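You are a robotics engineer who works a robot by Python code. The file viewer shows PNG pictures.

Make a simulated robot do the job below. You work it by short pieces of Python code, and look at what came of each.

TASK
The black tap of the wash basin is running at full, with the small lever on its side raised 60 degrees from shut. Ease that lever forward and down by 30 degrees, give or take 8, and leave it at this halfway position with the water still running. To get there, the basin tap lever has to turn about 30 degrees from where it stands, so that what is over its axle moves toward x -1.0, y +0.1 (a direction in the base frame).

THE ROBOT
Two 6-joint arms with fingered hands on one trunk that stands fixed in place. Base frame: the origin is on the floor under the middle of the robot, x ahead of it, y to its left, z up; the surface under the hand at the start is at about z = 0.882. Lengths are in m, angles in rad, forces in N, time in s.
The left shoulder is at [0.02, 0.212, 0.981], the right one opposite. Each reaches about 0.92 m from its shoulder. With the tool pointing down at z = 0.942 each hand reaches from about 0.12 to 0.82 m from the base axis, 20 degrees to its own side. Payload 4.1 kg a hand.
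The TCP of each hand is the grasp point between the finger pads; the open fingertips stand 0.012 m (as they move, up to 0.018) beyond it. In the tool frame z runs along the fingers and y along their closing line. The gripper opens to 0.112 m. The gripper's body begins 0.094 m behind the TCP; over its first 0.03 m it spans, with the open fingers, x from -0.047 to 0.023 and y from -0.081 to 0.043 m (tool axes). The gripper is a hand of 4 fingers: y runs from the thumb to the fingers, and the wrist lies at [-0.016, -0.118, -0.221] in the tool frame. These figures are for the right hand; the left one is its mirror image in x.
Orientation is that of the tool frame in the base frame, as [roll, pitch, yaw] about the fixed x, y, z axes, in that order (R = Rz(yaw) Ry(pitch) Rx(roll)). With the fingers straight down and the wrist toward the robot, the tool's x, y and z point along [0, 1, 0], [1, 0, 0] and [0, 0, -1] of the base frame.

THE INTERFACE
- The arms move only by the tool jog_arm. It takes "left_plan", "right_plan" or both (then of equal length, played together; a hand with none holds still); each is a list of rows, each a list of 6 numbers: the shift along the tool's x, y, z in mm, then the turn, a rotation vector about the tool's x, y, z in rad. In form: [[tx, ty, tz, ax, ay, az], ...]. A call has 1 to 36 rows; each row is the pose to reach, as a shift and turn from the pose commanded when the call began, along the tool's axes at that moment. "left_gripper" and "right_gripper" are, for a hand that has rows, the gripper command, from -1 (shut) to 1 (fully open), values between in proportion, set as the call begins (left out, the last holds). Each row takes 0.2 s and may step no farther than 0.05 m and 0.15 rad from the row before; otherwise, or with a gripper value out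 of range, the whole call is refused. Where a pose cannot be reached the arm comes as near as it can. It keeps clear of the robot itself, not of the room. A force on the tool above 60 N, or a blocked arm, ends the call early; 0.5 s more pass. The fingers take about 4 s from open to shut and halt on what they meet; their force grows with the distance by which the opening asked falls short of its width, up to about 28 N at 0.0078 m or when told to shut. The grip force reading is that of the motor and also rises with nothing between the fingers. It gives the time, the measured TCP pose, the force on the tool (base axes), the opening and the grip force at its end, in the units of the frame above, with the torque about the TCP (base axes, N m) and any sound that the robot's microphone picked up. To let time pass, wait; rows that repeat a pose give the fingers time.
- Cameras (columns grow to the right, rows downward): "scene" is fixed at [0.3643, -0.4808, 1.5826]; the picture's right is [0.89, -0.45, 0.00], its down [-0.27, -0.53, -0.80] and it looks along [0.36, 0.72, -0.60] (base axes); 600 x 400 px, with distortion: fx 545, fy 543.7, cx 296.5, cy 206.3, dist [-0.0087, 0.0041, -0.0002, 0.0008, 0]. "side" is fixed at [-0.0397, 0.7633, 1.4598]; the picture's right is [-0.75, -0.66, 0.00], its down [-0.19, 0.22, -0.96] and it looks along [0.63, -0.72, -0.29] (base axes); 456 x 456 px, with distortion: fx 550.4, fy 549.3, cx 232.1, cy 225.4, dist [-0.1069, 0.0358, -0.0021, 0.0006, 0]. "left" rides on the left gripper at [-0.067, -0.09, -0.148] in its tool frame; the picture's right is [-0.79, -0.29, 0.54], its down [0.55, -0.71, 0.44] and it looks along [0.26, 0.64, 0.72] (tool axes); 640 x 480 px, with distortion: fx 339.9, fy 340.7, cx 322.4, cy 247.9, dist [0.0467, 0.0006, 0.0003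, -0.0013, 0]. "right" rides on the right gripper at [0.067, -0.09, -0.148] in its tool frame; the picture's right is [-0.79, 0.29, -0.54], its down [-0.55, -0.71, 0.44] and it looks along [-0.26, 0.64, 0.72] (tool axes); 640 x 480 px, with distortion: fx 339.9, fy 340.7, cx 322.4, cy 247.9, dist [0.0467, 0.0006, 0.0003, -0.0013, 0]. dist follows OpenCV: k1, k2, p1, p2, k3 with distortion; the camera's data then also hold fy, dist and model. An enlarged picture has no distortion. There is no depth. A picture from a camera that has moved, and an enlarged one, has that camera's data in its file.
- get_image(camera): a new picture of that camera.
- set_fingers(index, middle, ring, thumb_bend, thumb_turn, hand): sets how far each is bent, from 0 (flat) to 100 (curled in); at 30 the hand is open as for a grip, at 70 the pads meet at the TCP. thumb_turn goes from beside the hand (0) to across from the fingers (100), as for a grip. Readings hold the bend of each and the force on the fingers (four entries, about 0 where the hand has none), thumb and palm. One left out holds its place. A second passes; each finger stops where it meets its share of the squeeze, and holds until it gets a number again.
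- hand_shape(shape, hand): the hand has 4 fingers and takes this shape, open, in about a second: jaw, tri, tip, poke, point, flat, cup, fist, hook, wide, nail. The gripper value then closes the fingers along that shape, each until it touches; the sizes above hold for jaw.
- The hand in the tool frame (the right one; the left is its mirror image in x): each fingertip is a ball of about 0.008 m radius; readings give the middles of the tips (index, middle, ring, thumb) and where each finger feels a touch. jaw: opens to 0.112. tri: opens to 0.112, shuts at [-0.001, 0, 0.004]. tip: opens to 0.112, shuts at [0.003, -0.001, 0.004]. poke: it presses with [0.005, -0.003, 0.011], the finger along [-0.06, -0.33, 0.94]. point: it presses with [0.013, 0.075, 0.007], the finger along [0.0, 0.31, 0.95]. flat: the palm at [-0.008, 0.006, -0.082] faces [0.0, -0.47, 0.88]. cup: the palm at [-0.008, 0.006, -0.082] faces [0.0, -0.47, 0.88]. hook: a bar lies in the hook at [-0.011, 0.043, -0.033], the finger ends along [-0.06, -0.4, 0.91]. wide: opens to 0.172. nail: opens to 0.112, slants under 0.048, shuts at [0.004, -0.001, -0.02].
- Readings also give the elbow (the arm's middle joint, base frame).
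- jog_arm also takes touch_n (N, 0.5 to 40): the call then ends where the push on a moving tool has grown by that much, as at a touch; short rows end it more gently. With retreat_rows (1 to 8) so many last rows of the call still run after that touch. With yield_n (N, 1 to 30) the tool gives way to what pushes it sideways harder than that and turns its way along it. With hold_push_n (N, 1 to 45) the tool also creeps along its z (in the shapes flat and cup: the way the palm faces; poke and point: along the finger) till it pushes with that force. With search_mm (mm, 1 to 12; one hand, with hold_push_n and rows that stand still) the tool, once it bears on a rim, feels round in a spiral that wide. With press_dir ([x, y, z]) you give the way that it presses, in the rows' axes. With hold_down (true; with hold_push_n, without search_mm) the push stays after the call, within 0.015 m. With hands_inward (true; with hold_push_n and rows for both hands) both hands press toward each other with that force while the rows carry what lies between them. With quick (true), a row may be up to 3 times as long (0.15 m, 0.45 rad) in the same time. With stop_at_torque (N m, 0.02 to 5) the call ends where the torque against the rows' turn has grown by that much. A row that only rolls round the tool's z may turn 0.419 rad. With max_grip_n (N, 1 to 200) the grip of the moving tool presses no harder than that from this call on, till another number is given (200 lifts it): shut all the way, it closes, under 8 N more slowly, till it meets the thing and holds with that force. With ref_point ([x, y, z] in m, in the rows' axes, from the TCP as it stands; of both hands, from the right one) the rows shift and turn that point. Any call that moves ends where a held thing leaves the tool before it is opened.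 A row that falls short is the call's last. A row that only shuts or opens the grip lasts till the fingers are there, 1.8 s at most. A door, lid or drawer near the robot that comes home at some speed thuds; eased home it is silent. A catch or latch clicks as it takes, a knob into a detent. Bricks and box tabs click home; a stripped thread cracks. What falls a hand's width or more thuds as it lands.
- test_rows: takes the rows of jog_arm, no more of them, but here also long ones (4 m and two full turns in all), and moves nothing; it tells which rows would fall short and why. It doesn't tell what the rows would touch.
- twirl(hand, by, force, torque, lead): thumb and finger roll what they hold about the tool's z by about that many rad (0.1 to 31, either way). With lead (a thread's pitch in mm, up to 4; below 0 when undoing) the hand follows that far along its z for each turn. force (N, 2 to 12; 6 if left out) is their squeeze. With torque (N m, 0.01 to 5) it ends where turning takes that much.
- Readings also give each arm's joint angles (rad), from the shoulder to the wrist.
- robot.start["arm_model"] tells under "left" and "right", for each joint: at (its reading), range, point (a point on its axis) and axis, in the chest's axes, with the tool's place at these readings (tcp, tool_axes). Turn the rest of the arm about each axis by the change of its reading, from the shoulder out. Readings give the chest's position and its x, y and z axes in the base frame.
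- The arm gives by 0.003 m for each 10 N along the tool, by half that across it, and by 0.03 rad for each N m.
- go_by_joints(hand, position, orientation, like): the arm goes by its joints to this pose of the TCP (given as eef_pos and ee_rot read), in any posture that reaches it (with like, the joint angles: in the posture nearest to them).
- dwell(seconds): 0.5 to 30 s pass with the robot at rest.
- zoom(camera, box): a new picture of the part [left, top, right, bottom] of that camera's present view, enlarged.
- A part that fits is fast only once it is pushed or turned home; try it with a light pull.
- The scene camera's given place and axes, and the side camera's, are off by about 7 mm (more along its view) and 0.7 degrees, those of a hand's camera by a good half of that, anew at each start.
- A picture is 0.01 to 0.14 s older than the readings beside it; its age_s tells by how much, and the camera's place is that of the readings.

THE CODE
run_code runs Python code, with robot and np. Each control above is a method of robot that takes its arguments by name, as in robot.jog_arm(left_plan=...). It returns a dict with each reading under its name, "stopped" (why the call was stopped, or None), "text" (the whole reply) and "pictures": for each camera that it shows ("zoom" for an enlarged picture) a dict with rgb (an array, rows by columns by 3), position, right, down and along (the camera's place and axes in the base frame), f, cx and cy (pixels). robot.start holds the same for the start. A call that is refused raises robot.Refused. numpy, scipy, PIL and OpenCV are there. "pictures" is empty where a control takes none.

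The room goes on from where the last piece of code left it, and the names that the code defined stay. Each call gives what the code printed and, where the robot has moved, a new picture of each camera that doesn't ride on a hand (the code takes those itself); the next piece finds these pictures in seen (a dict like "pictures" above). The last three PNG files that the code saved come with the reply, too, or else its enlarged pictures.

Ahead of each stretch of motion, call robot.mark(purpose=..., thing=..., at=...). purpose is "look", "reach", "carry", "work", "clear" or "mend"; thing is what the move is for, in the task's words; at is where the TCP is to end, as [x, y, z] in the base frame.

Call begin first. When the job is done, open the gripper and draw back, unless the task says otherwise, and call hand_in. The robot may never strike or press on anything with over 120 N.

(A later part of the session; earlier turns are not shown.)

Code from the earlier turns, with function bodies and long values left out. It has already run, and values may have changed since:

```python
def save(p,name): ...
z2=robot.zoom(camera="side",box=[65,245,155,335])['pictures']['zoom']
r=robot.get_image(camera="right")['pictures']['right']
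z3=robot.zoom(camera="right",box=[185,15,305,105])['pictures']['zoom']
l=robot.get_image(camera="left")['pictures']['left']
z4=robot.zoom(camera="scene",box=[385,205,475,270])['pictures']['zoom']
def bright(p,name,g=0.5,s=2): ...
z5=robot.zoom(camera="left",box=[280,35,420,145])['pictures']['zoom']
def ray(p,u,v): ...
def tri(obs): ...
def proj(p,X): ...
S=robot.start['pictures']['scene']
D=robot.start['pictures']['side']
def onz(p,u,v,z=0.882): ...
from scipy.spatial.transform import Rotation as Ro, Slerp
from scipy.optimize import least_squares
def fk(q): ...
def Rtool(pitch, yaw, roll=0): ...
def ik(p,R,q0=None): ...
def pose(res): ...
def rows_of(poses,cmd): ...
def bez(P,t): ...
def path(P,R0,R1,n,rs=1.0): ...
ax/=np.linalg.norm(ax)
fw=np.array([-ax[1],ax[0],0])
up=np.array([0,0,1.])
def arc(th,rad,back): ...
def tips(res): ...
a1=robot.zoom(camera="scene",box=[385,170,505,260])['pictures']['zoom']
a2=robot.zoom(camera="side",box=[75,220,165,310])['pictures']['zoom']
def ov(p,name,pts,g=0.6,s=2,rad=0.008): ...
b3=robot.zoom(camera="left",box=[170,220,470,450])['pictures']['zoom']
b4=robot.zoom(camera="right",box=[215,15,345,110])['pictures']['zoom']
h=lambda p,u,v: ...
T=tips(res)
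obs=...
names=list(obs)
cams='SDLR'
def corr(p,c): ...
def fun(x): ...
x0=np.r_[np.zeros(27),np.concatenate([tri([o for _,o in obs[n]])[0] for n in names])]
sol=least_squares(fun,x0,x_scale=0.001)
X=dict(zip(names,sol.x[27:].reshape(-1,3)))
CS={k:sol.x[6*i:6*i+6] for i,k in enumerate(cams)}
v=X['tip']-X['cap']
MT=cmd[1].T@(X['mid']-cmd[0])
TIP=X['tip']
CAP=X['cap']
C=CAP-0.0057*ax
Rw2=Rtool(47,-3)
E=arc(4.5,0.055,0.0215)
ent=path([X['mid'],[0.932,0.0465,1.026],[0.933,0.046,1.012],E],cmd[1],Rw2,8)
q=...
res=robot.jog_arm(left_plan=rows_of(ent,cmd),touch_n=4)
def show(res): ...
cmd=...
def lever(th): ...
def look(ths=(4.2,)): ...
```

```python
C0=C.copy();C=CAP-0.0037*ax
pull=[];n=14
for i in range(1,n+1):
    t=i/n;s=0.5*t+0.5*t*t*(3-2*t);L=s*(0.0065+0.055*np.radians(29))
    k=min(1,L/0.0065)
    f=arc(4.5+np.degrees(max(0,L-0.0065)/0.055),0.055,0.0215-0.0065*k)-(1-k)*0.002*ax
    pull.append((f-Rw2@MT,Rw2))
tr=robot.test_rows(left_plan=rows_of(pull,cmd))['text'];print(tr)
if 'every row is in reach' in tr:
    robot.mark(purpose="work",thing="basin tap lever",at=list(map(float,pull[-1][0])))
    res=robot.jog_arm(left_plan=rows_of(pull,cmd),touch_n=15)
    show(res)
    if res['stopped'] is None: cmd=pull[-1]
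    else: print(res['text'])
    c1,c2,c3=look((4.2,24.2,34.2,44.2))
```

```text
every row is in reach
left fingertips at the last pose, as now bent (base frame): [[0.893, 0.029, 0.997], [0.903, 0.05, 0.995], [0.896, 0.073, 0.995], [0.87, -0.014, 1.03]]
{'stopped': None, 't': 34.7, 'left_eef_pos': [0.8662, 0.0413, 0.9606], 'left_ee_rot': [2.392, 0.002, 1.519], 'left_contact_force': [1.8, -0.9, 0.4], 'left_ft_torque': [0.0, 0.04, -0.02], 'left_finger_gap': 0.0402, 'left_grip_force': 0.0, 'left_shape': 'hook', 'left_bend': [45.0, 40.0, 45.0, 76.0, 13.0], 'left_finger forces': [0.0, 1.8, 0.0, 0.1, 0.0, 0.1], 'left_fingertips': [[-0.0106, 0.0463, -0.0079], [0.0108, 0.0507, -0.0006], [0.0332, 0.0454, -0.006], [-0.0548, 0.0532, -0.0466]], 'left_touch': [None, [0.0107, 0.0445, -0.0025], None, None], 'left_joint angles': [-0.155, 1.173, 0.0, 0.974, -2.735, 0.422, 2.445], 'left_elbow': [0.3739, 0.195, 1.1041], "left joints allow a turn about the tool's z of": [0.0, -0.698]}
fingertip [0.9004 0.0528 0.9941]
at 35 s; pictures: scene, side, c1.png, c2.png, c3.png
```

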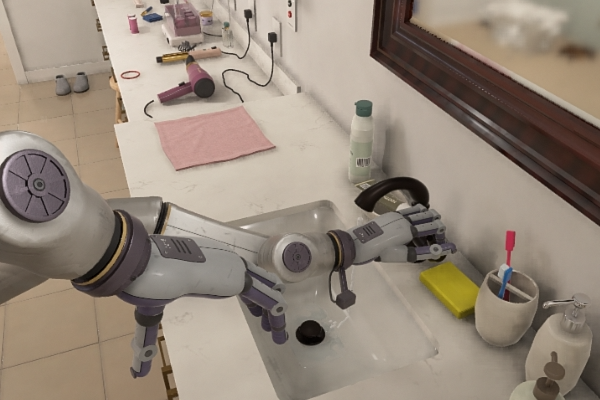

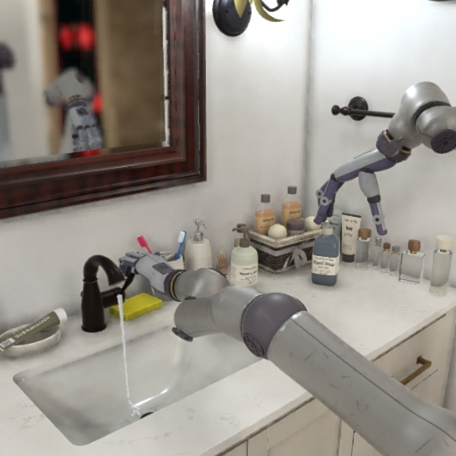

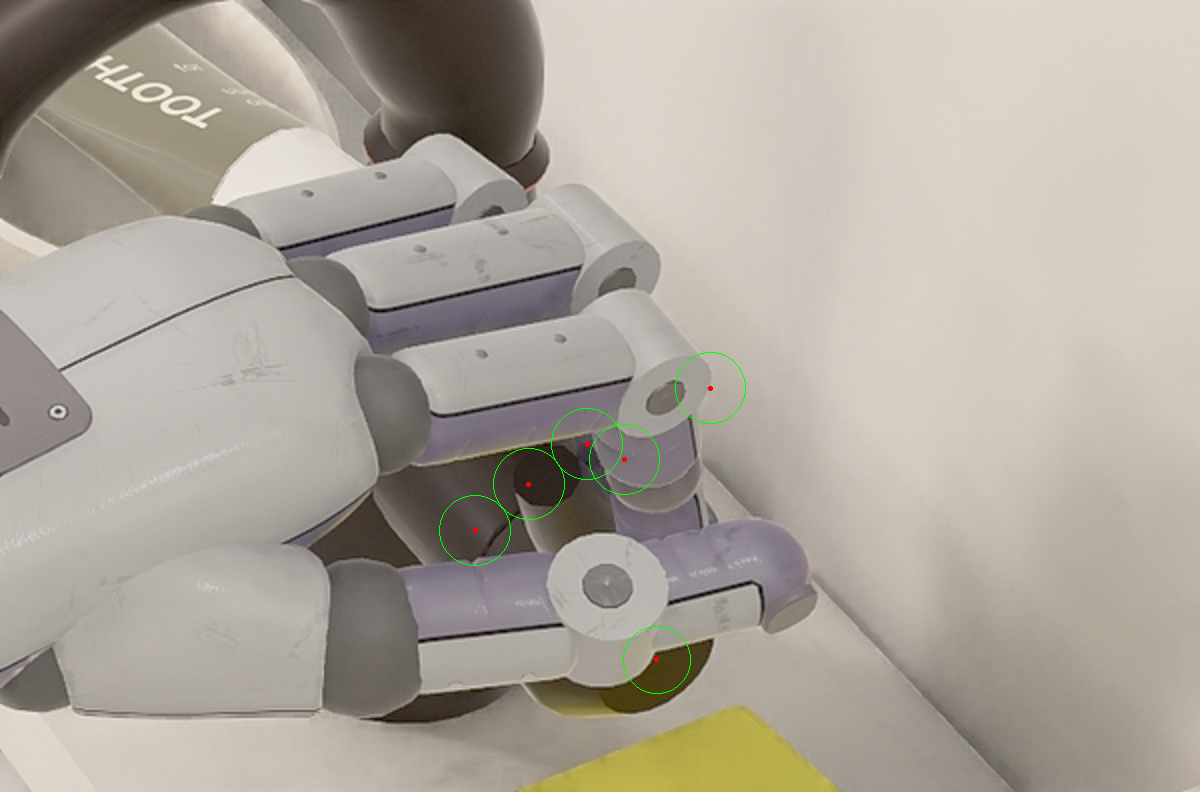

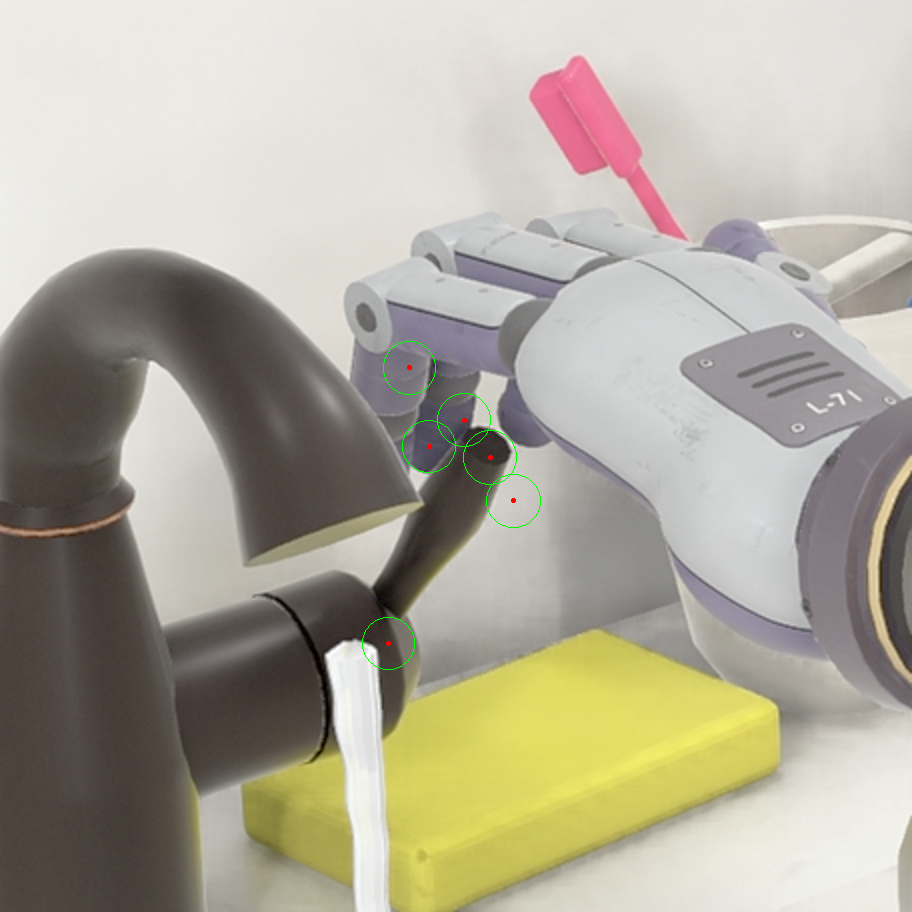

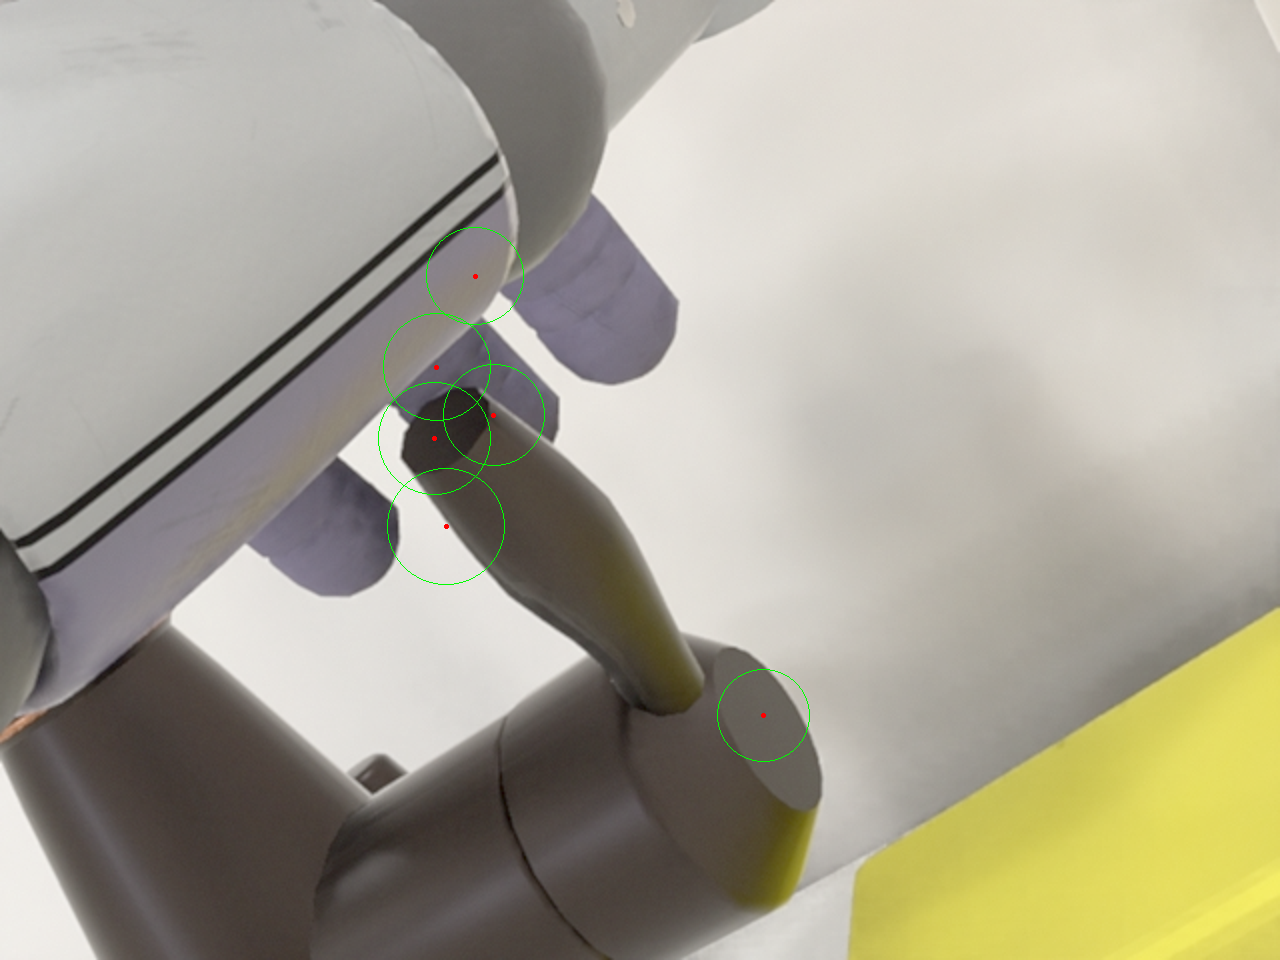

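```python
def ang(P):
    v=P-CAP;return np.degrees(np.arctan2(v@fw,v@up)),np.hypot(v@fw,v@up),v@ax
P,e=tri([h(c1,547,475),h(c2,487,447)]);print(P,e,ang(P),ang(TIP))
turn=ang(P)[0]-ang(TIP)[0];print('turn',turn)
f=cmd[0]+cmd[1]@MT
back=path([f,f+[0.015,-0.002,0.05],[0.87,0.05,1.09],[0.70,0.085,1.125]],cmd[1],Rtool(65,0),16)
q=res['left_joint angles']
for p,R in back:
    q,e=ik(p,R,q);print(np.round(p+R@MT,4),np.round(q,2),round(e,4),round(np.linalg.norm(p+R@MT-P),4))
tr=robot.test_rows(left_plan=rows_of(back,cmd))['text'];print(tr)
if 26<turn<34 and 'every row is in reach' in tr:
    robot.mark(purpose="clear",thing="basin tap lever",at=list(map(float,back[-1][0])))
    res=robot.jog_arm(left_plan=rows_of(back,cmd),left_gripper=1);show(res)
    if res['stopped'] is None: cmd=back[-1]
    d1=corr(robot.zoom(camera="scene",box=[340,170,490,270])['pictures']['zoom'],CS['S'])
    d2=corr(robot.zoom(camera="side",box=[65,245,155,335])['pictures']['zoom'],CS['D'])
    for c,n in ((d1,'d1'),(d2,'d2')): ov(c,n+'.png',[lever(t) for t in (4.2,26.2,34.2,42.2)],rad=0.0005)
```

```text
[0.8817 0.0511 0.9987] [array([-0.1, -0.1, -0.2]), array([0.1, 0.1, 0.2])] (np.float64(31.48621964733297), np.float64(0.06835109250680048), np.float64(-0.007268123618914258)) (np.float64(4.213397460019609), np.float64(0.06844892511568887), np.float64(-0.006427299753967076))
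turn 27.27282218731336
[0.9004 0.0523 0.9963] [-0.16  1.17  0.    0.97 -2.71  0.42  2.42] 0.0 0.0188
[0.9015 0.0522 1.001 ] [-0.17  1.17  0.    0.96 -2.66  0.4   2.38] 0.0 0.0199
[0.9025 0.0519 1.0083] [-0.18  1.16  0.    0.95 -2.59  0.38  2.3 ] 0.0 0.0228
[0.9023 0.0517 1.0177] [-0.19  1.15  0.    0.94 -2.48  0.37  2.2 ] 0.0 0.028
[0.8998 0.0517 1.0286] [-0.21  1.13  0.    0.95 -2.35  0.36  2.09] 0.0 0.0349
[0.8941 0.0521 1.0405] [-0.23  1.1   0.    0.98 -2.22  0.36  1.97] 0.0 0.0435
[0.8841 0.053  1.0529] [-0.26  1.05  0.    1.03 -2.11  0.37  1.88] 0.0 0.0543
[0.8693 0.0548 1.0654] [-0.28  0.99  0.    1.1  -2.03  0.39  1.81] 0.0 0.0679
[0.8497 0.0576 1.0775] [-0.3   0.92  0.    1.2  -1.97  0.42  1.78] 0.0 0.0853
[0.8259 0.0613 1.0888] [-0.32  0.84  0.    1.3  -1.93  0.44  1.76] 0.0 0.1065
[0.7989 0.0659 1.099 ] [-0.34  0.75  0.    1.42 -1.9   0.47  1.75] 0.0 0.1309
[0.7708 0.0711 1.1079] [-0.36  0.67  0.    1.52 -1.87  0.49  1.75] 0.0 0.1569
[0.7439 0.0762 1.115 ] [-0.38  0.6   0.    1.62 -1.84  0.51  1.75] 0.0 0.1821
[0.7212 0.0807 1.1204] [-0.4   0.54  0.    1.7  -1.82  0.53  1.74] 0.0 0.2036
[0.7057 0.0838 1.1238] [-0.41  0.5   0.    1.74 -1.8   0.54  1.74] 0.0 0.2184
[0.7   0.085 1.125] [-0.42  0.48  0.    1.76 -1.8   0.55  1.74] 0.0 0.2239
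every row is in reach
left fingertips at the last pose, as now bent (base frame): [[0.696, 0.061, 1.129], [0.704, 0.083, 1.124], [0.696, 0.105, 1.127], [0.687, 0.017, 1.167]]
{'stopped': None, 't': 38.6, 'left_eef_pos': [0.658, 0.0704, 1.1016], 'left_ee_rot': [2.702, 0.002, 1.565], 'left_contact_force': [-0.5, 0.6, 0.5], 'left_ft_torque': [-0.01, 0.02, 0.02], 'left_finger_gap': 0.0402, 'left_grip_force': 0.0, 'left_shape': 'hook', 'left_bend': [45.0, 40.0, 45.0, 76.0, 13.0], 'left_finger forces': [0.1, 0.1, 0.0, 0.0, 0.1, 0.0], 'left_fingertips': [[-0.0106, 0.0463, -0.0079], [0.0108, 0.0507, -0.0006], [0.0332, 0.0454, -0.006], [-0.0548, 0.0532, -0.0466]], 'left_joint angles': [-0.415, 0.482, 0.0, 1.766, -1.815, 0.541, 1.751], 'left_elbow': [0.2066, 0.2424, 1.304], "left joints allow a turn about the tool's z of": [0.349, -1.222]}
fingertip [0.7002 0.0834 1.1233]
at 39 s; pictures: scene, side, d1.png, d2.png
```

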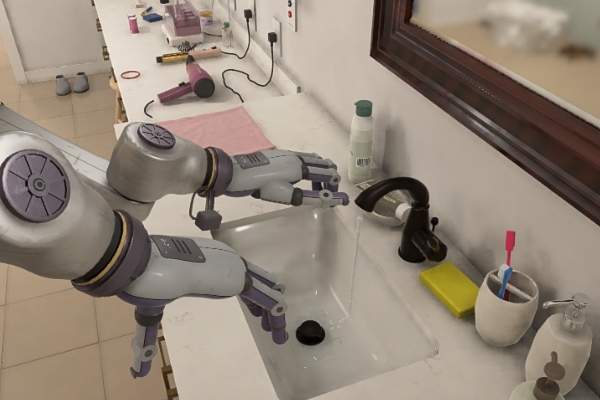

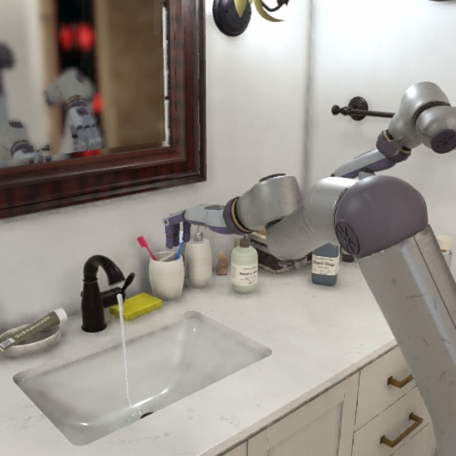

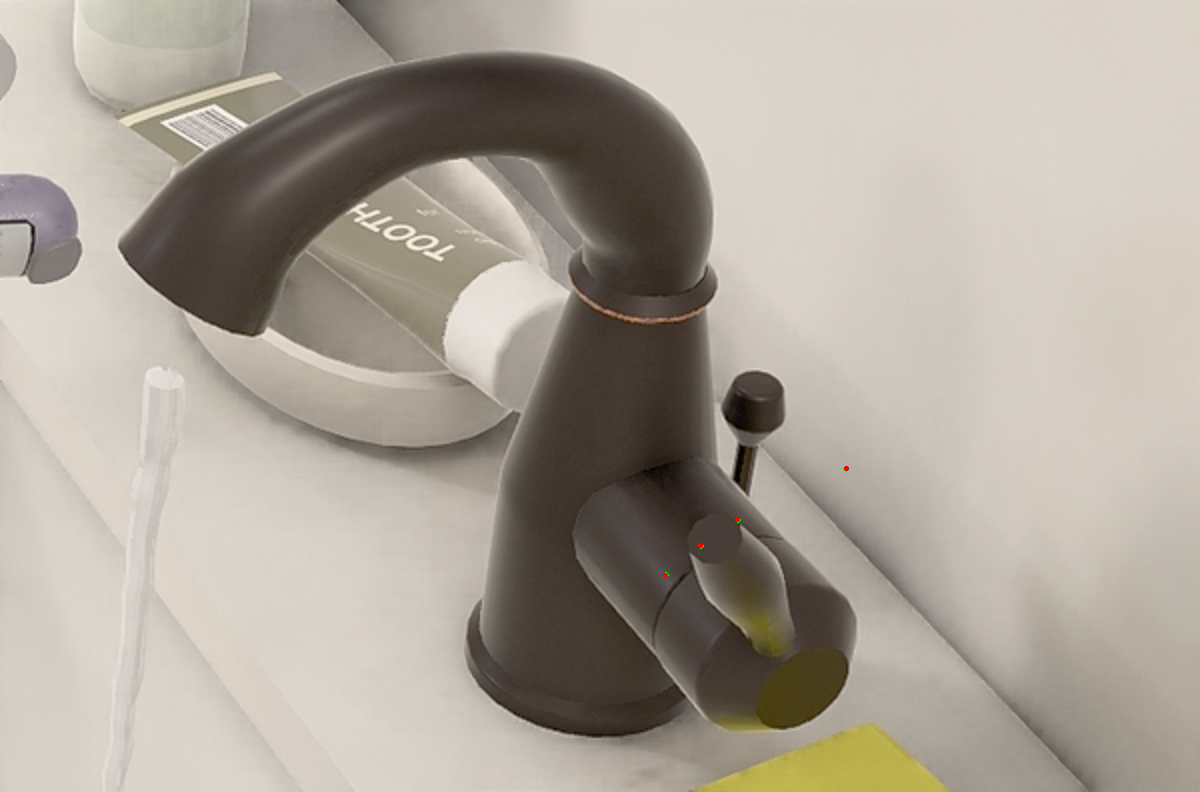

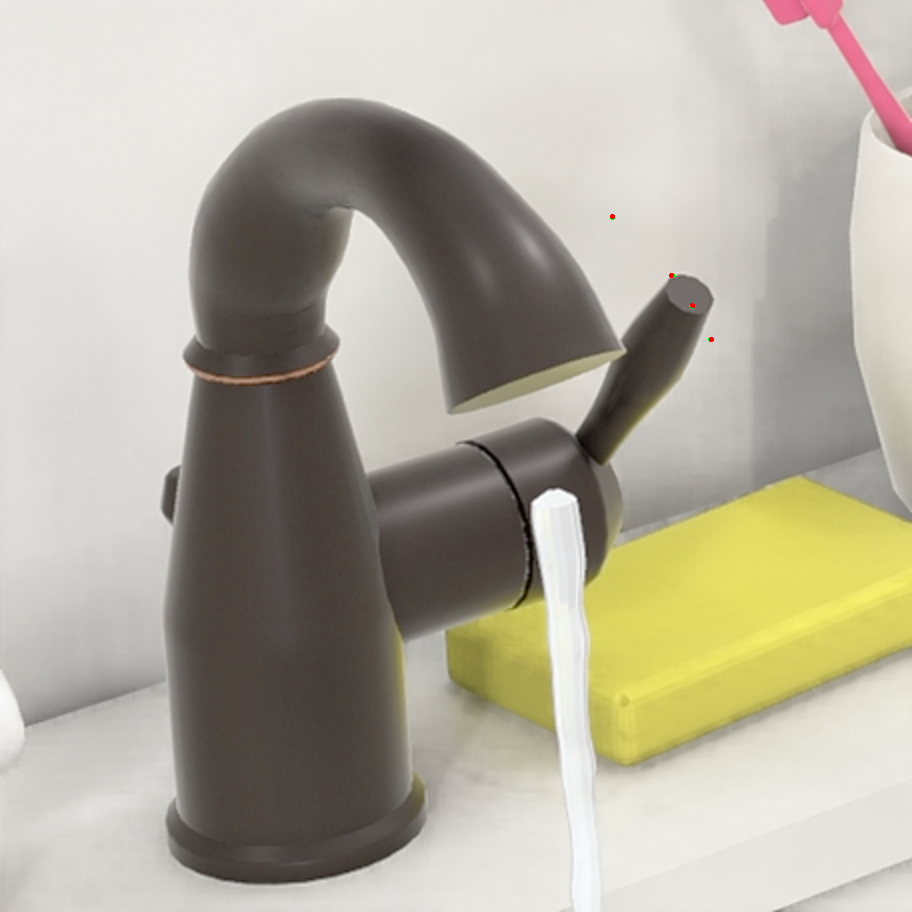

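Request:
hand_in()

```text
Handed in.
```

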